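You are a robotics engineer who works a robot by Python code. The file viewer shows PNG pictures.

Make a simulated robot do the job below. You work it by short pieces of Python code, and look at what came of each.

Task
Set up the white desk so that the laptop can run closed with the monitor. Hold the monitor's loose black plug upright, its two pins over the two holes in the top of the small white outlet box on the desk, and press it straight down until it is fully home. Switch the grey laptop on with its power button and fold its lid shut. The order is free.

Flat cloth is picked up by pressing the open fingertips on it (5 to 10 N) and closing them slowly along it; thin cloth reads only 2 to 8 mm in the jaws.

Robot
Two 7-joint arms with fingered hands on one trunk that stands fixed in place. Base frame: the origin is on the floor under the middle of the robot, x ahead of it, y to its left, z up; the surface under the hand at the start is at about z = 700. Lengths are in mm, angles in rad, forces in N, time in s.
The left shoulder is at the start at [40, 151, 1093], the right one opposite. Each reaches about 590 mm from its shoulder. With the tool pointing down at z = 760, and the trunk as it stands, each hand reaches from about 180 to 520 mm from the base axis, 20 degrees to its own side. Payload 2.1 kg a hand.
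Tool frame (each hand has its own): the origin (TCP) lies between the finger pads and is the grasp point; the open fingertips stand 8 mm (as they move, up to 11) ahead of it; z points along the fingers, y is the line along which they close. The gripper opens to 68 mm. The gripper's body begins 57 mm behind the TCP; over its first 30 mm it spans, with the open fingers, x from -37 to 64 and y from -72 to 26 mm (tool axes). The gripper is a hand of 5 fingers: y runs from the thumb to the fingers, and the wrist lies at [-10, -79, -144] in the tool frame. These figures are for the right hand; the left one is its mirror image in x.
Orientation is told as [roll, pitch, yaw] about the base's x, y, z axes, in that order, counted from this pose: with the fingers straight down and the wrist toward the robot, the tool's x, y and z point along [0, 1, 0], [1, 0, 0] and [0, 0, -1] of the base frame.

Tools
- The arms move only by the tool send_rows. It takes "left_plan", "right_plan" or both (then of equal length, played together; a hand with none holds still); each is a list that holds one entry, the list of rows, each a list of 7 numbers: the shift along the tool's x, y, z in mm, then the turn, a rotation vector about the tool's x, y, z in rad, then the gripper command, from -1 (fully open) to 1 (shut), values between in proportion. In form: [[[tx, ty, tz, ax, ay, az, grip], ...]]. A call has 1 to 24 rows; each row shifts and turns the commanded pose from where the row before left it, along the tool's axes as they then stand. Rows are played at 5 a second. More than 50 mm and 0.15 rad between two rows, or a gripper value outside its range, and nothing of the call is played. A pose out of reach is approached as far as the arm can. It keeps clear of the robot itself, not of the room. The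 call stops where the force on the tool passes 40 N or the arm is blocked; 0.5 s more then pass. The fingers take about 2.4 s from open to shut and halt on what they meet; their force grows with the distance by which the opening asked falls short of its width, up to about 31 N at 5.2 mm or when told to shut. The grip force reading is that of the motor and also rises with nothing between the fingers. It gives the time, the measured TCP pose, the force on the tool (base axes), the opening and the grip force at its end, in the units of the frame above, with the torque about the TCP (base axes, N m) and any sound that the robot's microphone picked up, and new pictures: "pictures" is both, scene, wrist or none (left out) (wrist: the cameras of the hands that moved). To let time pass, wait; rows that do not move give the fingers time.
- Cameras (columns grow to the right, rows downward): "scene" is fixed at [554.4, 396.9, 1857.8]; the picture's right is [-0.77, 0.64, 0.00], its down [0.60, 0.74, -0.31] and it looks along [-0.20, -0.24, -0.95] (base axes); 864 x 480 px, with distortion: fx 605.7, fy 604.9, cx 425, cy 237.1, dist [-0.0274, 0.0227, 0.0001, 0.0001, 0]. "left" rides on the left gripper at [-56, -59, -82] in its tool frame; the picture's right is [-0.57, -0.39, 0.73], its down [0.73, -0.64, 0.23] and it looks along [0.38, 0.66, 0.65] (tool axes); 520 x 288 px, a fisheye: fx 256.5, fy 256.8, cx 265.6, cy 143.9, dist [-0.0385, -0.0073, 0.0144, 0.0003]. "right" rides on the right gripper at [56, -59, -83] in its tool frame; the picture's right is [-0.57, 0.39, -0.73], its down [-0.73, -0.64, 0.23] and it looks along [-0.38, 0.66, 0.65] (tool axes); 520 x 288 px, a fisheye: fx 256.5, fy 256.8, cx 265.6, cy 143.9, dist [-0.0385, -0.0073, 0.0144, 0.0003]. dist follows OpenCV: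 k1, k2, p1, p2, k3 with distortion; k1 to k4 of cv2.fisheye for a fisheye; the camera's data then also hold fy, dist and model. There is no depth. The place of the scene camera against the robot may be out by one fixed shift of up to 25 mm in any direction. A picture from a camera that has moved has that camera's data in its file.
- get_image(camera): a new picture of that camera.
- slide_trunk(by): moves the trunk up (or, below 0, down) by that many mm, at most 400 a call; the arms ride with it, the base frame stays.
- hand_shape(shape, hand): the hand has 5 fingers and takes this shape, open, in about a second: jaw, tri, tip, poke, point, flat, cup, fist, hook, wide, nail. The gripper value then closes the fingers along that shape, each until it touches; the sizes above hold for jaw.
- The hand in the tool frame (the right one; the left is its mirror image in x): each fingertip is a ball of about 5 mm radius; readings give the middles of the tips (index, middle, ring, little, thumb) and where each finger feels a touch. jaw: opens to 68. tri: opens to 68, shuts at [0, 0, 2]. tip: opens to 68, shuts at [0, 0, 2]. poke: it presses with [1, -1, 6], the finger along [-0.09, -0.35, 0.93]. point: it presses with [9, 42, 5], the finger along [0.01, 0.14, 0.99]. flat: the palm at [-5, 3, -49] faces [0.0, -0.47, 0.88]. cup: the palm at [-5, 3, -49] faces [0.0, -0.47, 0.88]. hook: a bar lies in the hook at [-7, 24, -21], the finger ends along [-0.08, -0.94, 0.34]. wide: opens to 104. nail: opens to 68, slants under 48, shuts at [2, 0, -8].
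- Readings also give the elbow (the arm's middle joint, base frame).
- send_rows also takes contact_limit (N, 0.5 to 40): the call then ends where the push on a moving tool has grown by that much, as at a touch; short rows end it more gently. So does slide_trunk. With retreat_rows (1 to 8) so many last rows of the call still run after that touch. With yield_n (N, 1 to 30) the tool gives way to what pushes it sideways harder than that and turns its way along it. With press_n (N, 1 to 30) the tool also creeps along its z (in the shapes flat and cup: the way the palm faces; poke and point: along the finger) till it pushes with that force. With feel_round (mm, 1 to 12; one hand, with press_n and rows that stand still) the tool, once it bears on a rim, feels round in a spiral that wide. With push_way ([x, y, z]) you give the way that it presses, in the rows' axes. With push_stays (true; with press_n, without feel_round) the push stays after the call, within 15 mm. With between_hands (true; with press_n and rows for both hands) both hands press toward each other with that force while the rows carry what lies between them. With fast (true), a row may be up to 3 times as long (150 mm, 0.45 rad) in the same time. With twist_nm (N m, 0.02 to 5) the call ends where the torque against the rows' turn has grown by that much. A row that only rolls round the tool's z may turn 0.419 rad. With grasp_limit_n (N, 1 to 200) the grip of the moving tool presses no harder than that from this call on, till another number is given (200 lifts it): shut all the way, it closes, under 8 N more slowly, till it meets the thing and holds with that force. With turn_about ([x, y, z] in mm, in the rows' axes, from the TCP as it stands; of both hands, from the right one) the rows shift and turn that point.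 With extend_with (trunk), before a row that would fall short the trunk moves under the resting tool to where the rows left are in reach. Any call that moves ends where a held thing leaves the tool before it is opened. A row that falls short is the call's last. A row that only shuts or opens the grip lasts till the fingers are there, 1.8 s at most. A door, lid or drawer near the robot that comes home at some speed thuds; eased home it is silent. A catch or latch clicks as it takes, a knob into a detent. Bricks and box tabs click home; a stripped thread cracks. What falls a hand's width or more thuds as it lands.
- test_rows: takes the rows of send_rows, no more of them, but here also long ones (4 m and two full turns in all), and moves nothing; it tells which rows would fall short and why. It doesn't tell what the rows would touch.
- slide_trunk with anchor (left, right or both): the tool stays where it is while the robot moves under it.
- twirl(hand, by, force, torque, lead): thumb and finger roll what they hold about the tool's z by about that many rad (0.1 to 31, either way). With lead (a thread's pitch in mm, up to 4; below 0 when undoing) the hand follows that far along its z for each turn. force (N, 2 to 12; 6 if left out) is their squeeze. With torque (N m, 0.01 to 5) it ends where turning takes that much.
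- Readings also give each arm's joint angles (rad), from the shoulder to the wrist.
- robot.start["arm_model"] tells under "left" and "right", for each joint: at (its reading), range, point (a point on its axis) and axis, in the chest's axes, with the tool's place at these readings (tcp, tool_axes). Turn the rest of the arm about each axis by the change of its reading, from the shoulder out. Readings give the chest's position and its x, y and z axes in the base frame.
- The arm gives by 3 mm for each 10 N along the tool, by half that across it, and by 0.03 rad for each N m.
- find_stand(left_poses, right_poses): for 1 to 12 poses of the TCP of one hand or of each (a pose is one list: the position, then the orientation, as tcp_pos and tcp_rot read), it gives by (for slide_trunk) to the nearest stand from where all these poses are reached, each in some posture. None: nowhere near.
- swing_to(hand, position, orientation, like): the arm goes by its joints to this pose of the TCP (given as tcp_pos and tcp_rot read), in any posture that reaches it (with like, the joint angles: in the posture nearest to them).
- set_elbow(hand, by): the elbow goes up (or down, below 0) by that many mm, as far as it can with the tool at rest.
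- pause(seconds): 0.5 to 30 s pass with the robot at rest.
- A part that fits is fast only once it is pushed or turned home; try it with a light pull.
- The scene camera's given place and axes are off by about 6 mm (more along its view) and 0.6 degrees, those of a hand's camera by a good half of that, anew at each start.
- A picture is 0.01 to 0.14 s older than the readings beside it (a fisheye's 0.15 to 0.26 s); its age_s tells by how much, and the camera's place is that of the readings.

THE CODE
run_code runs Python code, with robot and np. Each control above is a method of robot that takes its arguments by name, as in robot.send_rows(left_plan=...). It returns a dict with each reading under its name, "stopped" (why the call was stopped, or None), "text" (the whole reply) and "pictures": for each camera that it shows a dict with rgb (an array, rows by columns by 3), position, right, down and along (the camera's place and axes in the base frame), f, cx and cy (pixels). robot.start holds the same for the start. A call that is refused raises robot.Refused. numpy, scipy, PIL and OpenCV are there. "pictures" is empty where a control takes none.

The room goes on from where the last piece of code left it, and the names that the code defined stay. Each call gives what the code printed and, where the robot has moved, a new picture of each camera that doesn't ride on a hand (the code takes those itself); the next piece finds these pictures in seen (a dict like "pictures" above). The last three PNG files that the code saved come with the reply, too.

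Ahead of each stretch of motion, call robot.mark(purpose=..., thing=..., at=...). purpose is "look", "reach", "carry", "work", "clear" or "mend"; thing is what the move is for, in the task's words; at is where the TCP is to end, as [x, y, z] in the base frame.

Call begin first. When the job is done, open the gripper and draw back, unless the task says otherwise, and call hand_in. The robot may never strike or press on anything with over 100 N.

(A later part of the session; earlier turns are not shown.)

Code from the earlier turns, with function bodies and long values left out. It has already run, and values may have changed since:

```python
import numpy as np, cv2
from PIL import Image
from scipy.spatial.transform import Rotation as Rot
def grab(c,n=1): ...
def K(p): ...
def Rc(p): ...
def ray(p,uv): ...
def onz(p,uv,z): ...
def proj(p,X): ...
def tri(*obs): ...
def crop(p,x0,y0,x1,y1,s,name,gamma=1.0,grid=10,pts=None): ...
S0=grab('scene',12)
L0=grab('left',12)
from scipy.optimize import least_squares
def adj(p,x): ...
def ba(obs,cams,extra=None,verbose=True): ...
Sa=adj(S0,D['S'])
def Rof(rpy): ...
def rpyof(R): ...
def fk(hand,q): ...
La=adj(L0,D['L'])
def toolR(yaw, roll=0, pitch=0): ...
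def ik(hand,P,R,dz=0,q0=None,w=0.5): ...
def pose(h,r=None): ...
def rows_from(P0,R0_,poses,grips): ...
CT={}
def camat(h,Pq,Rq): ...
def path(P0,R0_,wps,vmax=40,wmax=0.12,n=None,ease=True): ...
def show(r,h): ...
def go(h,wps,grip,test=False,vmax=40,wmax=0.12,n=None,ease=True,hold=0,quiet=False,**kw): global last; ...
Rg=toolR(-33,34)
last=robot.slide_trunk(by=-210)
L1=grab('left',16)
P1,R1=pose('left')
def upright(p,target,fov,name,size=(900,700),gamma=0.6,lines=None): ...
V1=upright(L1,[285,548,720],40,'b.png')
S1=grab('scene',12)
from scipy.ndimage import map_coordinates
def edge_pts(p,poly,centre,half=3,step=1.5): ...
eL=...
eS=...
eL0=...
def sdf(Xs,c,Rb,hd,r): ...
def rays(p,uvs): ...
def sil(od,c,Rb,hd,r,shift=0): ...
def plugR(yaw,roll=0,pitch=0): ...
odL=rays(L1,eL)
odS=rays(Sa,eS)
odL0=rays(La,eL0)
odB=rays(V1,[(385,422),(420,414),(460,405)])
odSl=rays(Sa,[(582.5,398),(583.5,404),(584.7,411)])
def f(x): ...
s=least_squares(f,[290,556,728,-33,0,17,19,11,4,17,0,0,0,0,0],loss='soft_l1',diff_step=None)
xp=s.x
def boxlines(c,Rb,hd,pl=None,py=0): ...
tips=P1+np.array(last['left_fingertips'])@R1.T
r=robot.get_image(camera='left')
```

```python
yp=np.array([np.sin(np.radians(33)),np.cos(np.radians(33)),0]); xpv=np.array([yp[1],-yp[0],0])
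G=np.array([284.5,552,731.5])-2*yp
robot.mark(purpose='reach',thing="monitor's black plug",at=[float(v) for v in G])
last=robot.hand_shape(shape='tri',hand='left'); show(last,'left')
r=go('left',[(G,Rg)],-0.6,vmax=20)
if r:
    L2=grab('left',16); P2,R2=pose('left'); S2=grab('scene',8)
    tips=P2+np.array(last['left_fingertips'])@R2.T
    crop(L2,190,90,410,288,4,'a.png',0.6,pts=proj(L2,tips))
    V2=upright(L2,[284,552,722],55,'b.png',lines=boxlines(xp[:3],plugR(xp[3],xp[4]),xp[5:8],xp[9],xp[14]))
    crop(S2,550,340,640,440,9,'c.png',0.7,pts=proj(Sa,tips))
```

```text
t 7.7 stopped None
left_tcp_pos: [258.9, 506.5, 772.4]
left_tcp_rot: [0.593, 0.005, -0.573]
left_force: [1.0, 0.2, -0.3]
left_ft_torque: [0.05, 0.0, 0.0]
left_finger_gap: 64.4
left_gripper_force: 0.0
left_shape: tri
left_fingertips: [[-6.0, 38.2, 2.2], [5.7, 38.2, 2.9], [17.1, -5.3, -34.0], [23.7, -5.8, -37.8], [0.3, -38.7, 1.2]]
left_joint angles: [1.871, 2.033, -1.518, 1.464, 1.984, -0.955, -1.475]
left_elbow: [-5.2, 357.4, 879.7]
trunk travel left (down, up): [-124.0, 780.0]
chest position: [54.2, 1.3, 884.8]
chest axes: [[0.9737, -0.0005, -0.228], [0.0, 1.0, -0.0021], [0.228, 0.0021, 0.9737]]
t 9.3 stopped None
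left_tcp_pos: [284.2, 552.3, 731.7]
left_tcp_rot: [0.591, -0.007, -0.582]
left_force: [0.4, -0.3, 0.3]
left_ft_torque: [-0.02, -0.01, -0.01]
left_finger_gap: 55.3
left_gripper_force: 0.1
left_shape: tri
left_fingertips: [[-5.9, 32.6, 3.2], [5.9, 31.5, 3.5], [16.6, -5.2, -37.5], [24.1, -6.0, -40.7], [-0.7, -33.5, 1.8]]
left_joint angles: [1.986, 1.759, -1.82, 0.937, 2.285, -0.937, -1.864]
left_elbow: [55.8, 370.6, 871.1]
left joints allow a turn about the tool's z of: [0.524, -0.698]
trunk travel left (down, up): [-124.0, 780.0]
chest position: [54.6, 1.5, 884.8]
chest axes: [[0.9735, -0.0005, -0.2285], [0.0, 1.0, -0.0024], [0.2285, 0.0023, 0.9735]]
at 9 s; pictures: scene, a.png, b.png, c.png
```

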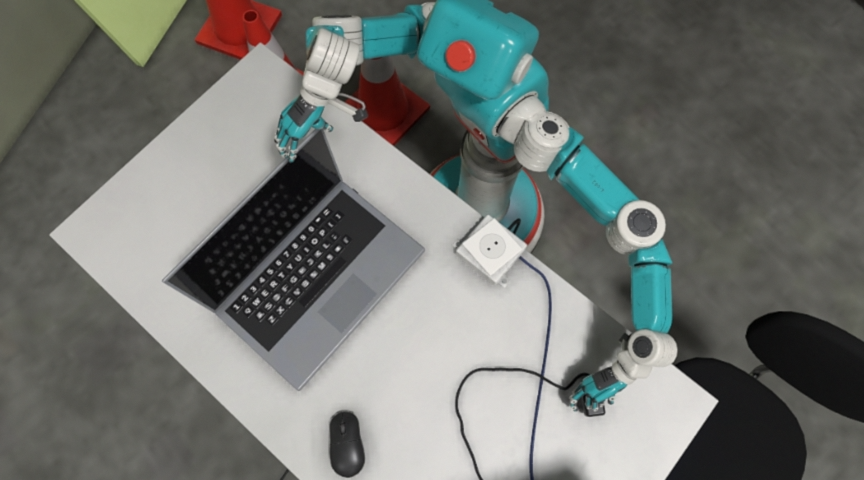

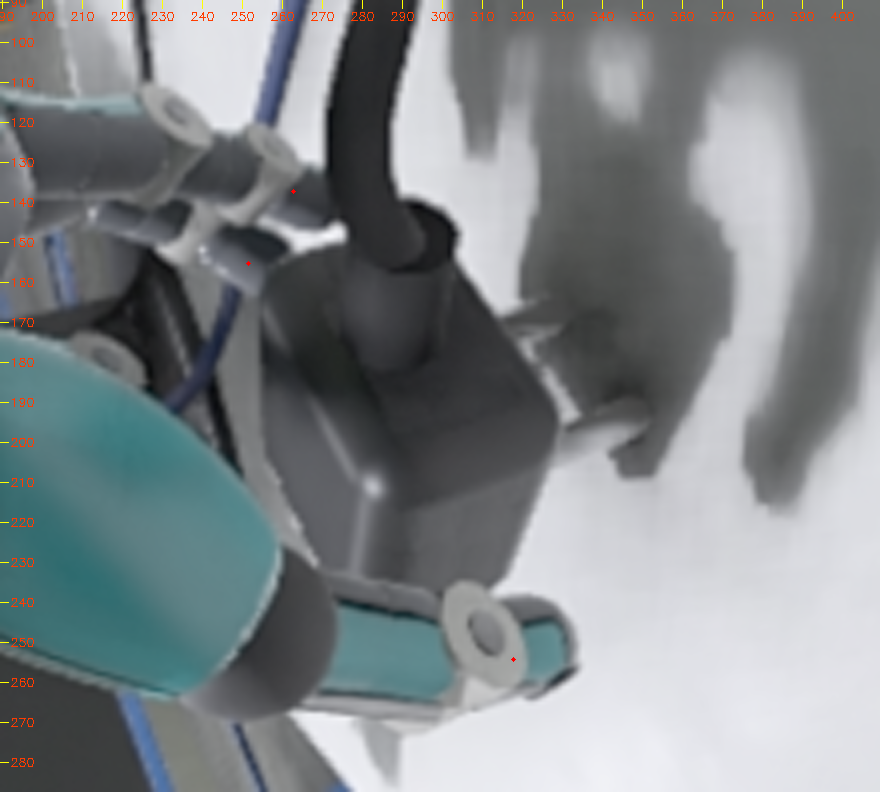

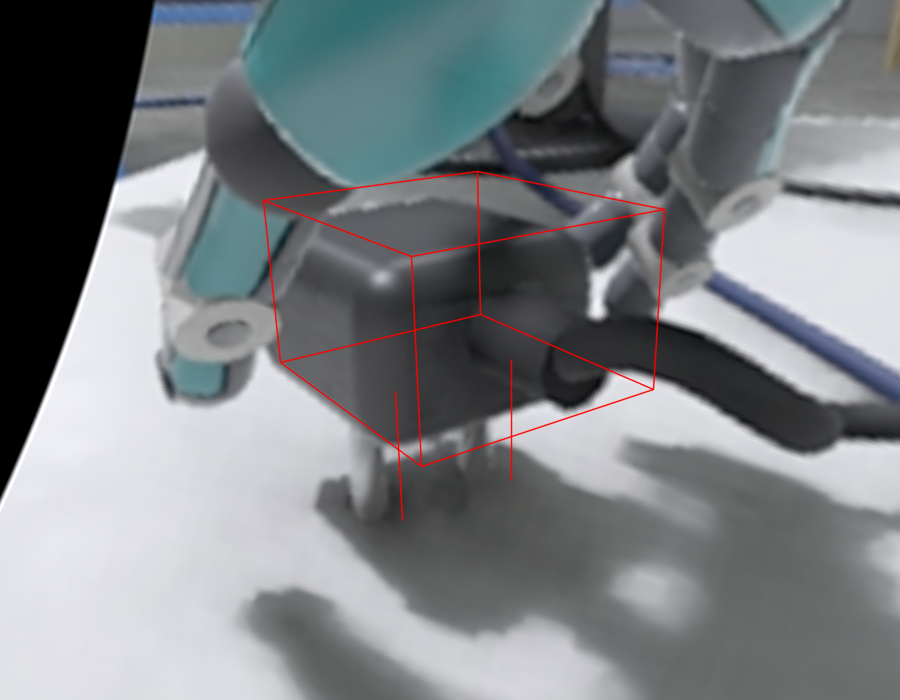

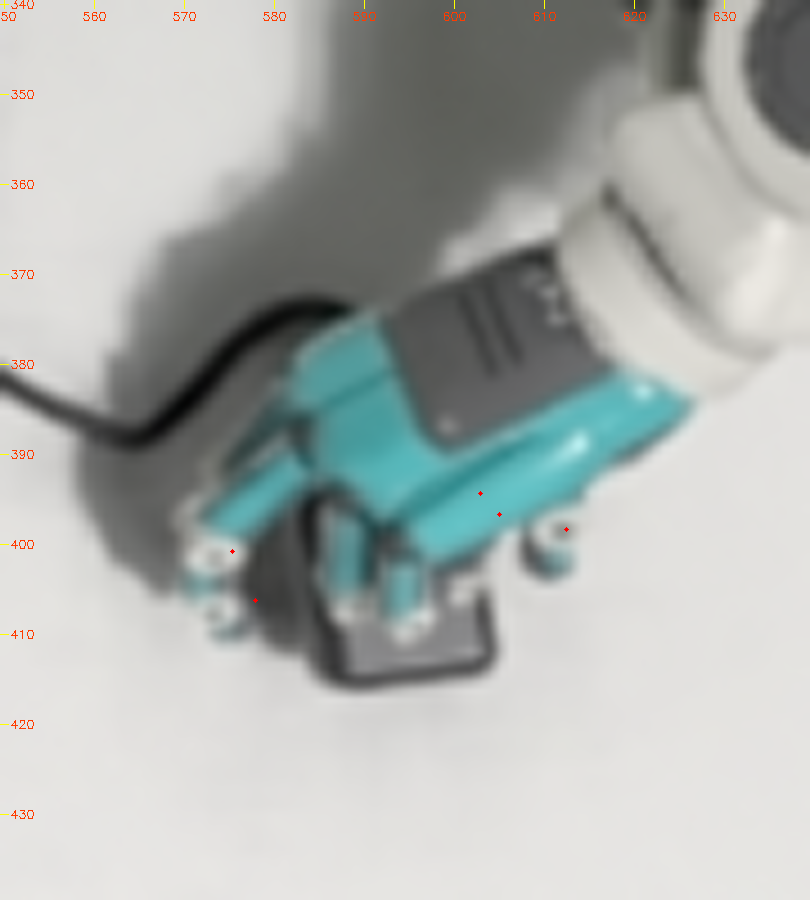

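```python
cL2=np.array([290,200])
eL2=np.vstack([edge_pts(L2,[(266,227),(256,206),(254.5,198),(254.5,168),(257,159),(263,154.5),(275,150.5)],cL2,2.5),
               edge_pts(L2,[(306,158),(314,168)],cL2,2),edge_pts(L2,[(320,178),(329,193),(329.5,198)],cL2,2.5),edge_pts(L2,[(327,208),(317,234)],cL2,2.5)])
odL2=rays(L2,eL2)
def sdf(Xs,c,Rb,hd,r):
    l=(Xs-c)@Rb; rv,rt,rb=r
    q=np.abs(l[...,:2])-(hd[:2]-rv); d2=np.linalg.norm(np.maximum(q,0),axis=-1)+np.minimum(q.max(-1),0)-rv
    rr=np.where(l[...,2]>0,rt,rb)
    q=np.stack([d2+rr,np.abs(l[...,2])-hd[2]+rr],-1); return np.linalg.norm(np.maximum(q,0),axis=-1)+np.minimum(q.max(-1),0)-rr
def f(x):
    c=x[:3];Rb=plugR(x[3],x[4]);hd=x[5:8];r=(x[8],x[8],x[15]);pl=x[9];s1=x[16:19]
    res=list(sil(odL,c,Rb,hd,r,s1)/0.3)+list(sil(odB,c,Rb,hd,r,s1)/0.3)+list(sil(odL2,c,Rb,hd,r)/0.25)+list(sil(odS,c,Rb,hd,r,np.r_[x[10:12],0])/0.7)+list(sil(odSl,c,Rb,hd,r,np.r_[x[10:12],0])/3)+list(sil(odL0,c,Rb,hd,r,np.r_[x[12:14],0])/1.5)
    for sg,uv,uv2 in ((-1,(372,474),(372,503)),(1,(486,441),None)):
        tip=c+Rb@[sg*9.5,x[14],-hd[2]-pl+2.3]; res+=list((proj(V1,tip-s1)[0]-uv)/5); res.append((tip[2]-702.3)/3)
        if uv2: res+=list((proj(V2,tip)[0]-uv2)/3)
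    res.append((proj(V2,c+Rb@[-9.5,x[14],-hd[2]-7])[0][0]-368)/3)
    res+=list(x[10:14]/5)+[x[14]/3]+list(s1/1.0)
    return np.array(res)
s=least_squares(f,np.r_[xp,2,0,0,0],loss='soft_l1'); xq=s.x; print(xq,s.cost,len(s.fun))
print(np.sqrt(np.diag(np.linalg.inv(s.jac.T@s.jac))))
Rb=plugR(xq[3],xq[4])
print('tips in plug frame',(tips-xq[:3])@Rb, (P2-xq[:3])@Rb)
print('cam in tool',R2.T@(L2['position']-P2))
upright(L2,[284,552,722],55,'b.png',lines=boxlines(xq[:3],Rb,xq[5:8],xq[9],xq[14]))
crop(L2,230,120,370,270,6,'a.png',0.6,pts=eL2)
```

```text
[286.957 558.056 726.278 -32.99   -3.112  17.785  19.514  11.917   6.752
  18.305  -3.123   1.881  -2.574   0.335  -0.351   6.577   1.393   5.674
  -3.018] 36.185852568819854 286
[1.031 0.452 0.463 0.386 0.349 0.213 0.16  0.255 0.337 0.864 1.008 0.557
 1.061 0.623 0.684 0.979 0.421 0.501 0.442]
tips in plug frame [[ 33.443  -9.618  -0.817]
 [ 32.36   -0.003   6.033]
 [ -4.705 -15.87   44.979]
 [ -5.525 -11.798  52.04 ]
 [-32.661  -5.871   2.989]] [ 0.822 -6.614  5.071]
cam in tool [-54.672 -58.199 -81.012]
at 9 s; pictures: b.png, a.png
```

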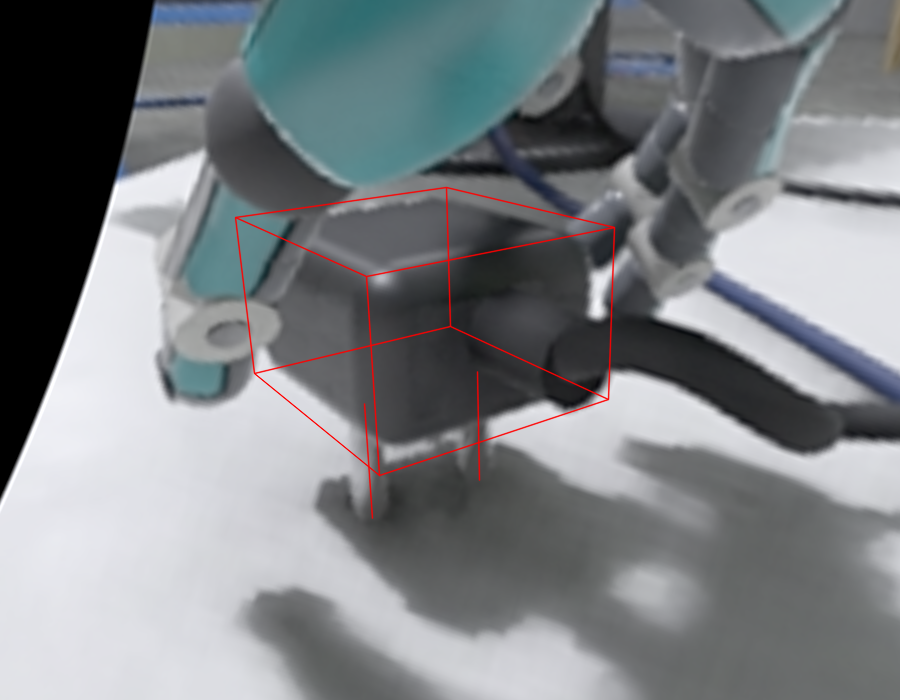

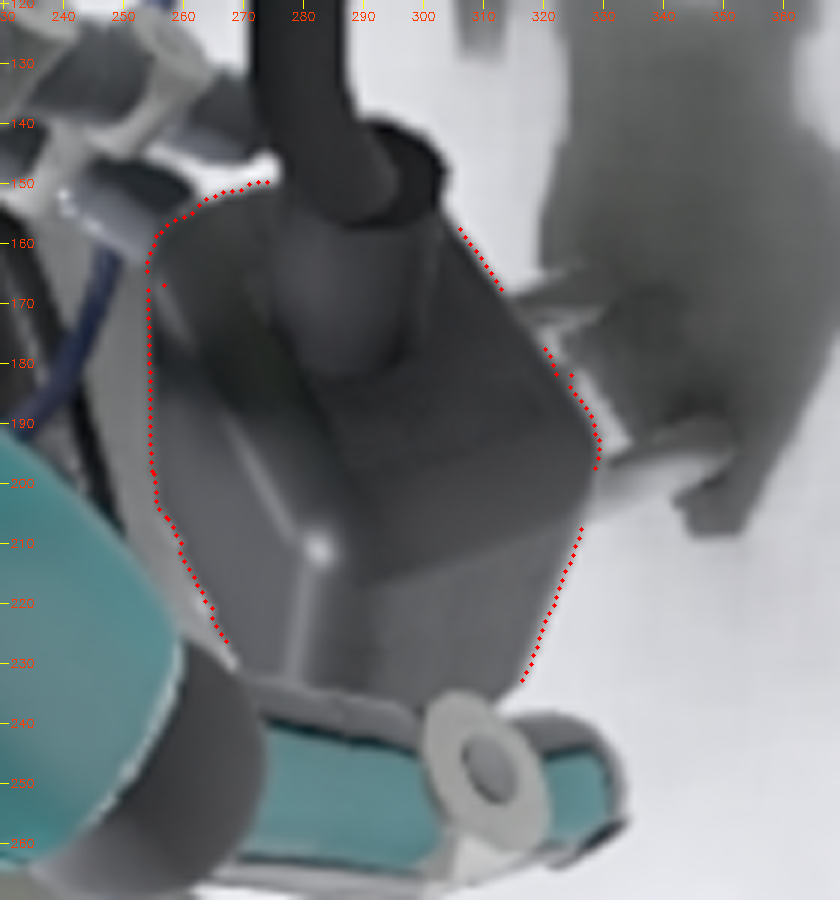

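```python
for nm,a,b in [('pinL',(372,474),(372,503)),('pinR',(486,441),(478,465)),('lobe',(325,460),(319,495)),('relief',(520,375),(573,372)),('spec',(369,272),(381,278))]:
    print(nm,*tri((V1,a),(V2,b)))
f0=f
def f2(x):
    r=f0(x); r[-3:]*=6; return r
s=least_squares(f2,np.r_[xq[:16],0,0,0]); xr=s.x; print(xr,s.cost)
n=[len(eL),3,len(eL2),len(eS),3,len(eL0)]
i=0
for k in n: print(np.round(s.fun[i:i+k],1)); i+=k
print(s.fun[i:])
def ortho(p,z,x0,x1,y0,y1,sc=4):
    xs=np.arange(x0,x1,1/sc); ys=np.arange(y1,y0,-1/sc); Xg,Yg=np.meshgrid(xs,ys)
    uv=proj(p,np.stack([Xg,Yg,np.full_like(Xg,z)],-1).reshape(-1,3)).reshape(*Xg.shape,2).astype(np.float32)
    return cv2.remap(p['avg'].astype(np.float32),uv[...,0],uv[...,1],cv2.INTER_CUBIC)
ims=[]
for z in (700,692):
    a=ortho(L1,z,230,400,420,600,3).mean(2); b=ortho(L2,z,230,400,420,600,3).mean(2); c=ortho(Sa,z,230,400,420,600,3).mean(2)
    ims.append(np.stack([a,b,c],-1))
Image.fromarray(np.clip(np.hstack(ims),0,255).astype(np.uint8)).save('a.png')
```

```text
pinL [289.74  567.716 688.59 ] [1.4, 1.4]
pinR [307.343 556.465 689.237] [0.9, 0.9]
lobe [287.813 576.389 689.015] [1.4, 1.4]
relief [280.942 533.88  723.132] [0.2, 0.2]
spec [281.249 560.007 731.301] [0.9, 0.9]
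[296.249 561.803 722.851 -31.501  -1.478  19.254  20.033  12.462   7.01
  21.726   5.781   6.189   6.479   3.133   1.094   4.848  -0.572   1.325
   0.288] 154.2809135181213
[ 0.1  0.2  0.7  0.6 -0.5 -0.6  0.4  0.4  0.3 -1.2 -0.4 -0.3 -1.3 -0.4
  0.1 -0.3 -0.8 -0.  -0.2 -1.4 -0.7  0.1  0.  -0.3  0.3  0.1  0.3 -0.2
  0.4  1.2  1.2  1.1  1.7  1.3  1.6  1.2  1.   2.1  1.6  1.9  0.4  0.4
  0.2 -0.3 -0.3 -0.3 -0.1 -0.1 -0.1 -0.1 -0.1 -0.3 -0.5 -0.7 -0.7 -0.6
 -0.5 -0.7 -0.9 -0.9 -0.7  0.   0.8  1.   1.   0.4  0.4]
[0.8 0.2 0.5]
[ 0.4  0.7  0.9  0.9 -0.4  0.6  0.1  0.5  0.5  0.7  1.1  1.1 -0.7 -0.5
 -0.7 -0.1  0.2  1.3  0.7 -0.5 -1.3 -1.2 -0.5 -0.1 -0.2  0.3  0.2  0.2
  0.2  0.1 -0.1 -0.1  0.1 -0.2  0.2  0.2  0.2  0.2  0.2  0.4  0.3  0.5
  0.5 -4.9  0.7  1.   0.9  0.5  1.2  0.3 -0.  -0.9 -2.  -2.5 -1.4 -0.5
 -0.4  0.2 -0.2 -0.6  0.4  0.3 -0.3  0.5  0.   0.2  0.3  0.4 -0.   0.1
  0.  -0.4 -0.2 -0.2 -1.  -1.8  1.6 -0.8 -0.7 -0.4 -0.2  0.1  0.1 -0.3
  0.3  0.  -0.4 -1.3  0.2  0.6  0.4  0.7  0.7  0.1  0.3  0.1  0.3  0.7
  0.3 -0.1 -0.1  0.1  0.6  0.4  0.7  0.6  0.9]
[-1.2 -1.3 -1.3 -1.2 -1.  -0.5 -0.4 -0.2  0.1  0.1  0.7  0.6  0.6  0.2
  0.2  0.4  0.5  0.2  0.1  0.1 -0.3 -0.3 -0.2 -0.2 -0.6 -0.9 -1.1 -0.9
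 -0.2 -0.   0.6  0.5  0.2  0.3  0.2  0.1  0.3  0.2 -0.1 -0.2 -0.5 -0.5
 -0.4 -0.2 -0.  -0.3 -0.6 -1.1 -1.8 -2.7]
[-2.1 -2.  -1.9]
[-2.  -1.8 -1.6 -1.3 -1.3 -1.1 -1.1 -0.8 -0.7 -0.7 -0.6 -0.8 -0.5  0.1
  0.5  0.2  0.  -0.2 -0.1 -0.1  0.2  0.4  0.3 -0.5 -0.2 -1.  -1.2 -1.2
 -1.1 -1.  -0.9 -0.7 -0.8 -0.7 -0.8 -0.9 -1.4 -1.2 -0.9]
[ 0.621 -2.232 -3.785  0.986  0.272 -1.114 -0.905 -3.785  1.054  1.156
  1.238  1.296  0.627  0.365 -3.433  7.95   1.728]
at 9 s; pictures: a.png
```

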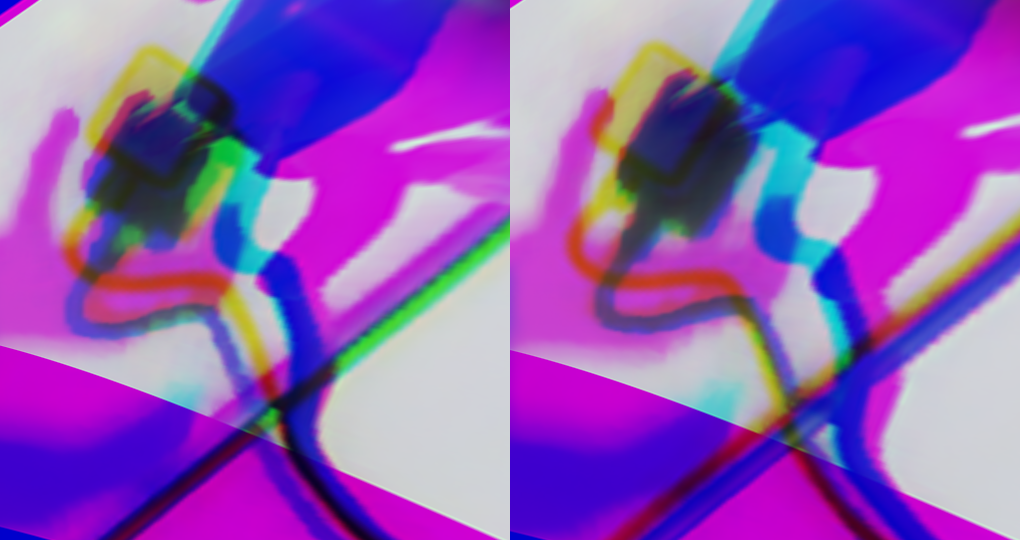

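```python
def virt(p,a,fov,size=(700,500),gamma=0.7):
    o=np.array(p['position']); a=np.array(a,float); a/=np.linalg.norm(a)
    rt=np.cross(a,[0,0,1.]); rt/=np.linalg.norm(rt); dn=np.cross(a,rt)
    W,H=size; f=W/2/np.tan(np.radians(fov/2))
    u,v=np.meshgrid(np.arange(W)-W/2,np.arange(H)-H/2)
    uv=proj(p,(o+100*(a+u[...,None]/f*rt+v[...,None]/f*dn)).reshape(-1,3)).reshape(H,W,2).astype(np.float32)
    c=cv2.remap(255*(p['avg'].astype(np.float32)/255)**gamma,uv[...,0],uv[...,1],cv2.INTER_CUBIC)
    return dict(avg=np.clip(c,0,255),rgb=None,position=o,right=rt,down=dn,along=a,f=f,fy=f,cx=W/2,cy=H/2,dist=np.zeros(5),model='radial')
A=virt(L1,[1,-0.15,0.0],70,(800,640));Bv=virt(L2,[1,-0.15,0.0],70,(800,640))
Image.fromarray(np.hstack([A['avg'],Bv['avg']]).astype(np.uint8)).save('a.png')
Image.fromarray(np.stack([A['avg'].mean(2),Bv['avg'].mean(2),Bv['avg'].mean(2)],-1).astype(np.uint8)).save('b.png')
print(A['f'],L1['position'],L2['position'])
```

```text
571.2592026968458 [160.7 461.1 809.7] [185.6 508.8 768.1]
at 9 s; pictures: a.png, b.png
```

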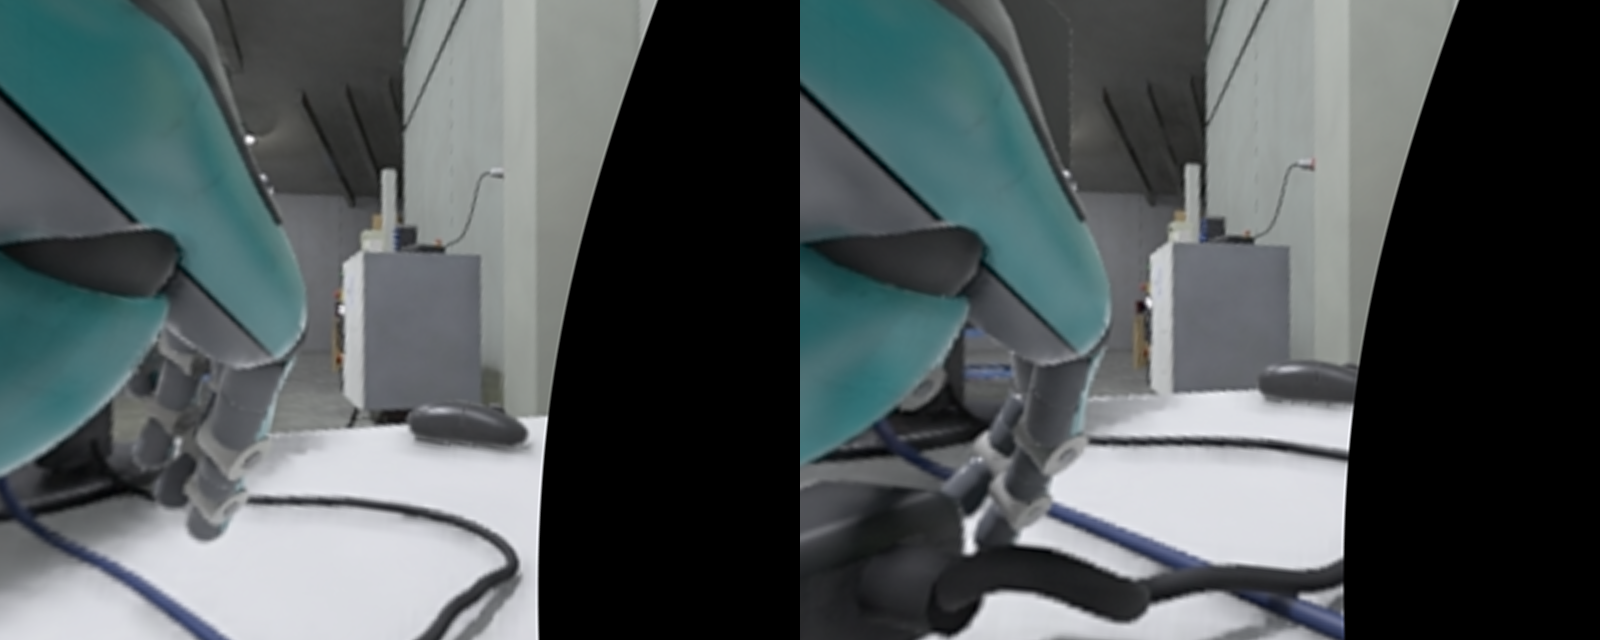

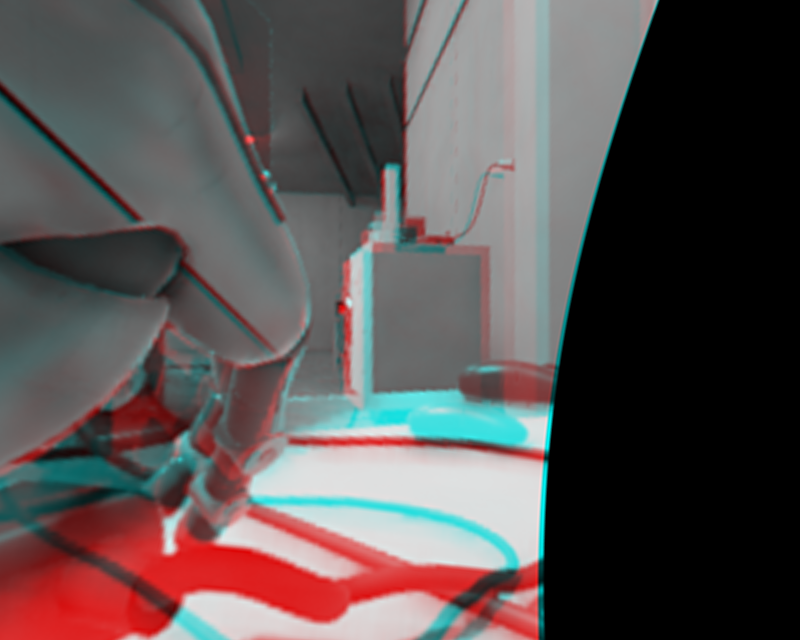

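```python
G2=P2+2.5*yp-1.0*xpv
robot.mark(purpose='reach',thing="monitor's black plug",at=[float(v) for v in G2])
rows=rows_from(P2,R2,[(G2,R2),(G2,R2)],[-0.4,1])
last=robot.send_rows(left_plan=[rows]); show(last,'left')
L3=grab('left',16); P3,R3=pose('left'); S3=grab('scene',8)
tips=P3+np.array(last['left_fingertips'])@R3.T
crop(L3,190,90,410,288,4,'a.png',0.6,pts=proj(L3,tips))
V3=upright(L3,[284,552,722],55,'b.png',lines=boxlines(xq[:3],plugR(xq[3],xq[4]),xq[5:8],xq[9],xq[14]))
crop(S3,550,340,640,440,9,'c.png',0.7,pts=proj(Sa,tips))
```

```text
t 10.7 stopped None
left_tcp_pos: [284.8, 554.9, 732.2]
left_tcp_rot: [0.591, -0.007, -0.582]
left_force: [0.4, -0.2, 1.6]
left_ft_torque: [0.01, -0.01, 0.05]
left_finger_gap: 23.9
left_gripper_force: 30.9
left_shape: tri
left_fingertips: [[-8.8, 22.6, 3.3], [5.7, 22.7, 3.9], [15.5, -3.8, -40.0], [22.8, -4.8, -43.8], [-1.2, -16.5, 2.2]]
left_touch: [[-8.3, 20.7, 3.1], [6.4, 21.0, 2.7], -, -, [-1.1, -14.9, 1.9]]
left_joint angles: [1.991, 1.738, -1.829, 0.897, 2.302, -0.949, -1.881]
left_elbow: [57.3, 370.0, 870.4]
left joints allow a turn about the tool's z of: [0.349, -0.698]
trunk travel left (down, up): [-124.0, 780.0]
chest position: [54.5, 1.1, 884.8]
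chest axes: [[0.9736, -0.0005, -0.2283], [0.0, 1.0, -0.0019], [0.2283, 0.0019, 0.9736]]
at 11 s; pictures: scene, a.png, b.png, c.png
```

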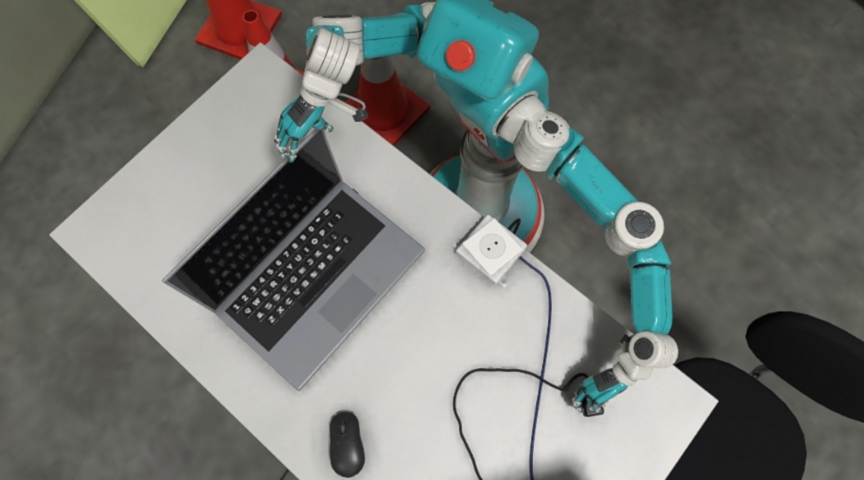

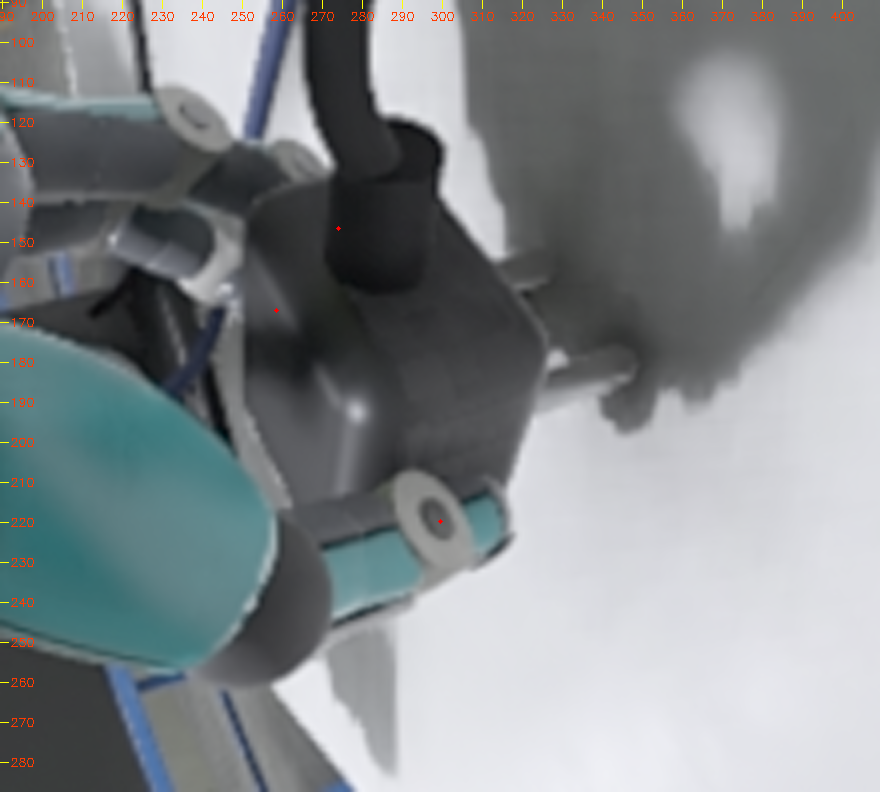

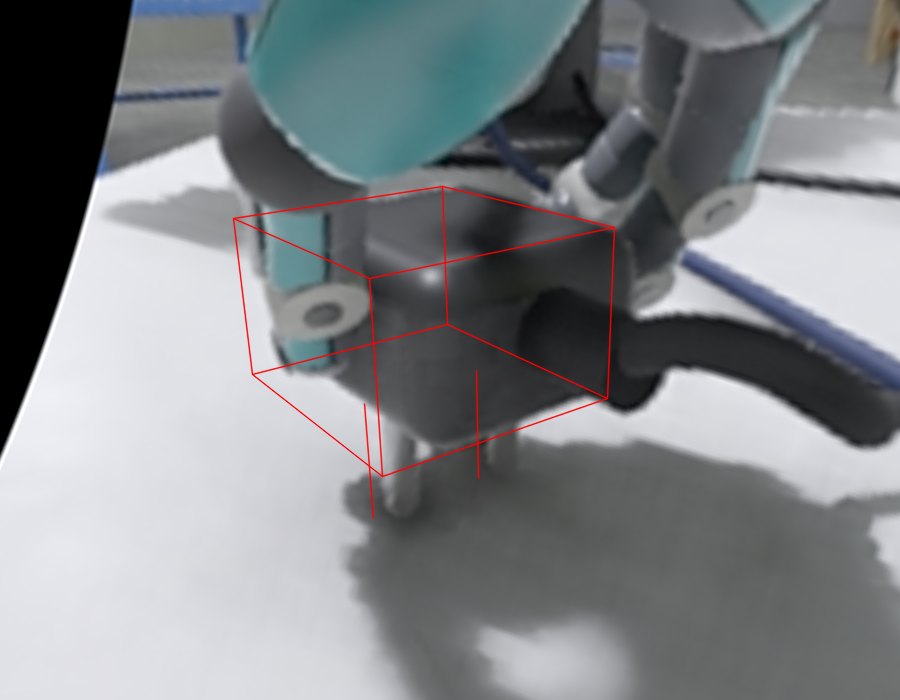

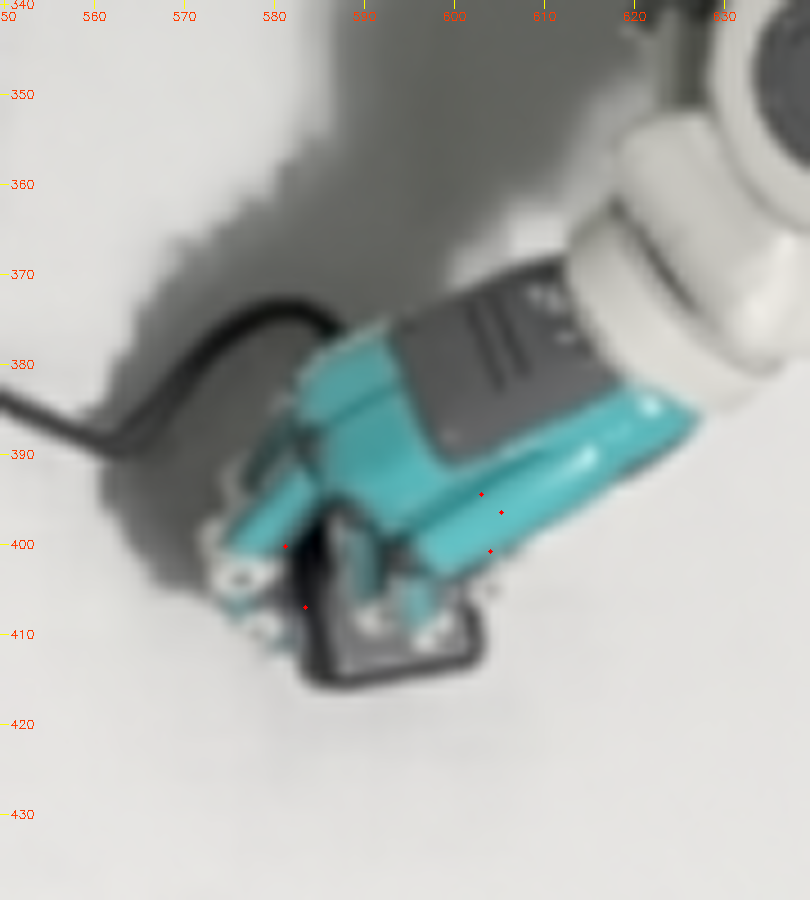

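```python
crop(S0,440,340,620,480,5,'a.png',0.8)
crop(L0,270,160,400,280,7,'b.png',0.5)
pts=[onz(Sa,(589.5,385),728),onz(Sa,(590,378),726),onz(Sa,(584,373.5),721),onz(Sa,(575,378),712),onz(Sa,(564.5,388),704)]+[onz(Sa,uv,703) for uv in [(555,383.5),(542,376.5),(530,371.5),(518,369.5),(498,369),(480,369.5),(470,374),(462,384),(457,400),(458,412),(462,425),(463,435),(470,452),(476,467),(481,479)]]
pts=np.array(pts); print(pts[-1],np.linalg.norm(np.diff(pts,axis=0),axis=1).sum())
print(proj(La,pts[-3:]))
for uv in [(318,198),(310,201),(305,201),(296,201)]: print(uv,onz(La,uv,703),onz(La,uv,715))
print([onz(La,uv,706).round() for uv in [(291,176),(307,203),(291,228),(277,185)]])
```

```text
[526.    524.717 703.   ] 450.76671700971895
[[335.052 186.387]
 [328.027 190.175]
 [322.61  193.168]]
(318, 198) [525.658 547.107 703.   ] [519.425 541.21  715.   ]
(310, 201) [538.698 576.706 703.   ] [532.227 570.269 715.   ]
(305, 201) [552.004 592.231 703.   ] [545.291 585.511 715.   ]
(296, 201) [576.883 621.471 703.   ] [569.716 614.217 715.   ]
[array([659., 585., 706.]), array([540., 588., 706.]), array([514., 690., 706.]), array([680., 654., 706.])]
at 11 s; pictures: a.png, b.png
```

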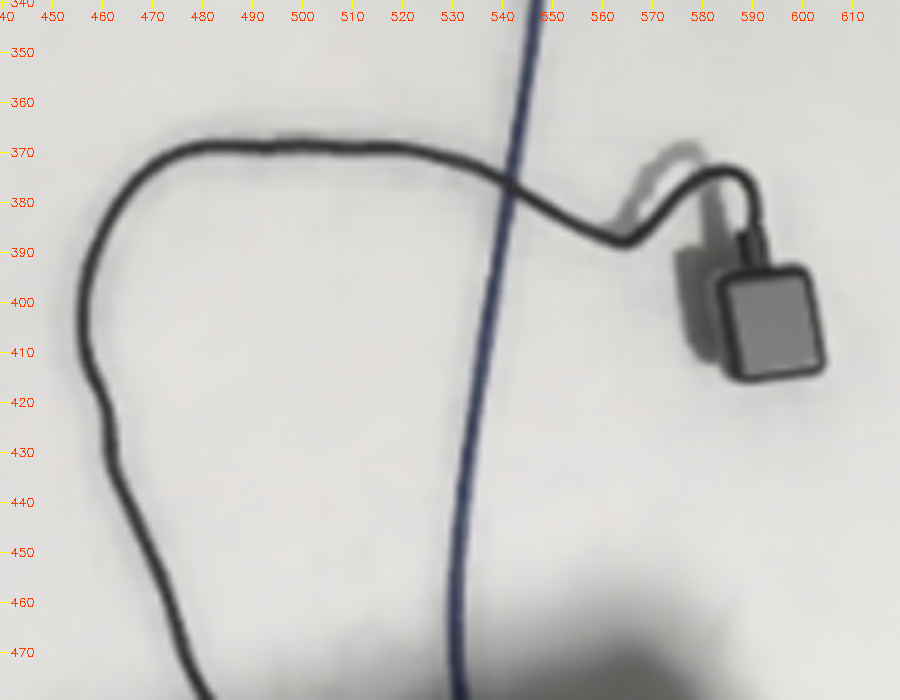

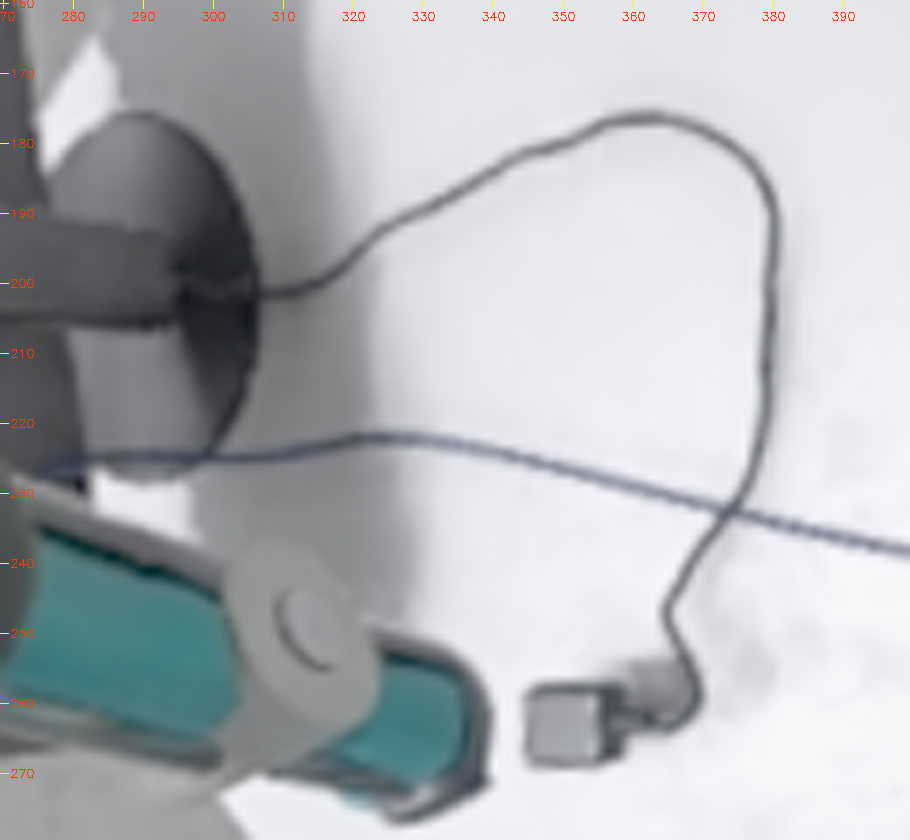

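```python
CP=np.array(last['chest position']); CA=np.array(last['chest axes']).T
P,R=pose('left')
def T(h,wps,g=1):
    P,R=pose(h); return robot.test_rows(**{h+'_plan':[rows_from(P,R,wps,g)]})['text'].split('\n')[0][:200]
for dz in (0,50,100):
  for yaw,roll,pitch in [(-180,34,0),(-188,34,0),(-196,34,0),(-180,40,0),(-180,28,0),(-180,34,6),(-180,34,-6)]:
    w=[(P+[-10,-20,70],R),(np.array([270,420,810-dz]),toolR(-110,34)),(np.array([233,218,790-dz]),toolR(yaw,roll,pitch)),(np.array([233,218,735-dz]),toolR(yaw,roll,pitch))]
    print(dz,yaw,roll,pitch,T('left',w))
q=np.array(last['left_joint angles'])
for Pq,Rq in path(P,R,[(P+[-10,-20,70],R),(np.array([270,420,810]),toolR(-110,34)),(np.array([233,218,790]),toolR(-179.9,34)),(np.array([233,218,745]),toolR(-179.9,34))])[::3]:
    q,e,el,wr=ik('left',Pq,Rq,0,q); print(Pq.round(),q,round(e,1),el.round(),wr.round())
for dz in (0,50,100):
  for yaw in (10,30,45):
    Rr=toolR(yaw); tipb=np.array([361,-52,707-dz]); tp=np.array([9,42,5])
    print('btn',dz,yaw,T('right',[(np.array([300,-70,980]),Rr),(tipb-Rr@tp-[25,4,0],Rr),(tipb-Rr@tp,Rr)]))
```

```text
0 -180 34 0 left hand would fall short: row 3 (row 3: joint 6 at its end (1 is at the shoulder); short by 53.0 mm and 0.314 rad; another posture of the arm reaches the last pose; with extend_with the robot looks 
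0 -188 34 0 every row is in reach
0 -196 34 0 every row is in reach
0 -180 40 0 every row is in reach
0 -180 28 0 every row is in reach
0 -180 34 6 every row is in reach
0 -180 34 -6 every row is in reach
50 -180 34 0 every row is in reach
50 -188 34 0 every row is in reach
50 -196 34 0 every row is in reach
50 -180 40 0 every row is in reach
50 -180 28 0 every row is in reach
50 -180 34 6 every row is in reach
50 -180 34 -6 every row is in reach
100 -180 34 0 every row is in reach
100 -188 34 0 every row is in reach
100 -196 34 0 every row is in reach
100 -180 40 0 every row is in reach
100 -180 28 0 every row is in reach
100 -180 34 6 every row is in reach
100 -180 34 -6 every row is in reach
[283. 551. 747.] [ 1.979  1.771 -1.729  0.953  2.2   -0.992 -1.805] 0.0 [ 56. 371. 874.] [176. 535. 872.]
[274. 523. 804.] [ 1.969  1.837 -1.411  1.113  2.008 -1.255 -1.686] 0.0 [ 41. 370. 879.] [166. 522. 928.]
[272. 496. 807.] [ 2.001  1.769 -1.401  0.989  2.121 -1.525 -1.984] 0.0 [ 55. 371. 882.] [171. 531. 932.]
[272. 469. 809.] [ 2.007  1.665 -1.395  0.852  2.172 -1.792 -2.24 ] 0.0 [ 77. 372. 886.] [188. 536. 934.]
[271. 437. 810.] [ 1.994  1.585 -1.408  0.823  2.206 -1.999 -2.441] 0.0 [ 95. 371. 889.] [215. 529. 935.]
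[267. 392. 810.] [ 0.709  1.673 -0.362  1.059  2.429 -2.007 -2.605] 0.1 [ 89. 371. 904.] [245. 497. 935.]
[254. 318. 807.] [ 0.77   1.795 -0.54   1.529  2.571 -1.884 -2.672] 0.0 [ 74. 368. 923.] [269. 424. 932.]
[239. 248. 801.] [ 0.815  1.636 -0.434  1.866  2.517 -1.902 -2.531] 0.0 [ 91. 371. 897.] [290. 342. 926.]
[233. 218. 789.] [ 1.438  1.431 -1.03   1.956  2.452 -2.007 -2.548] 0.0 [127. 366. 875.] [312. 290. 914.]
btn 0 10 right hand would fall short: row 2, 3 (row 2: joint 4 at its end (1 is at the shoulder); short by 101.0 mm and 0.0 rad; another posture of the arm reaches the last pose; with extend_with the robot loo
btn 0 30 right hand would fall short: row 2 (row 2: joint 4 at its end (1 is at the shoulder); short by 79.0 mm and 0.0 rad; another posture of the arm reaches the last pose; with extend_with the robot looks f
btn 0 45 every row is in reach
btn 50 10 right hand would fall short: row 2, 3 (row 2: joint 4 at its end (1 is at the shoulder); short by 148.0 mm and 0.0 rad; another posture of the arm reaches the last pose; with extend_with the robot loo
btn 50 30 right hand would fall short: row 2 (row 2: joint 4 at its end (1 is at the shoulder); short by 126.0 mm and 0.0 rad; another posture of the arm reaches the last pose; with extend_with the robot looks 
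btn 50 45 every row is in reach
btn 100 10 right hand would fall short: row 2, 3 (row 2: joint 4 at its end (1 is at the shoulder); short by 197.0 mm and 0.0 rad; another posture of the arm reaches the last pose; with extend_with the robot loo
btn 100 30 right hand would fall short: row 2 (row 2: joint 4 at its end (1 is at the shoulder); short by 181.0 mm and 0.0 rad; another posture of the arm reaches the last pose; with extend_with the robot looks 
btn 100 45 every row is in reach
at 11 s; pictures: scene
```

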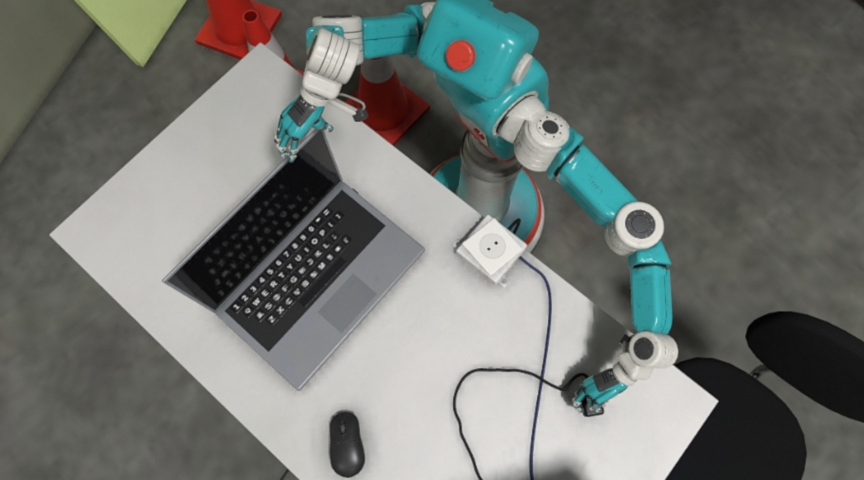

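```python
robot.mark(purpose='carry',thing="monitor's black plug",at=[236.,220.,785.])
last=robot.slide_trunk(by=60); show(last,'left')
L4=grab('left',16); P4,R4=pose('left'); S4=grab('scene',8)
tips=P4+np.array(last['left_fingertips'])@R4.T
crop(L4,230,105,370,245,7,'a.png',0.6,pts=proj(L4,tips))
V4=upright(L4,P4+[0,0,-10],55,'b.png')
```

```text
t 12.2 stopped None
left_tcp_pos: [285.8, 554.4, 791.9]
left_tcp_rot: [0.592, -0.006, -0.581]
left_force: [0.5, 0.7, -1.7]
left_ft_torque: [0.03, 0.0, -0.03]
left_finger_gap: 24.0
left_gripper_force: 30.9
left_shape: tri
left_fingertips: [[-4.8, 23.0, 3.0], [5.2, 22.6, 2.7], [15.8, -4.0, -41.3], [24.3, -4.2, -45.9], [0.4, -17.5, 2.9]]
left_touch: [[-5.1, 21.3, 3.6], [4.9, 20.9, 2.3], -, -, [-0.4, -15.1, 2.2]]
left_joint angles: [1.496, 1.688, -1.532, 0.862, 2.482, -0.899, -1.941]
left_elbow: [60.0, 370.7, 943.4]
trunk travel left (down, up): [-184.0, 720.0]
chest position: [44.1, 2.0, 946.1]
chest axes: [[0.9831, -0.0005, -0.1833], [0.0, 1.0, -0.0026], [0.1833, 0.0025, 0.9831]]
at 12 s; pictures: scene, a.png, b.png
```

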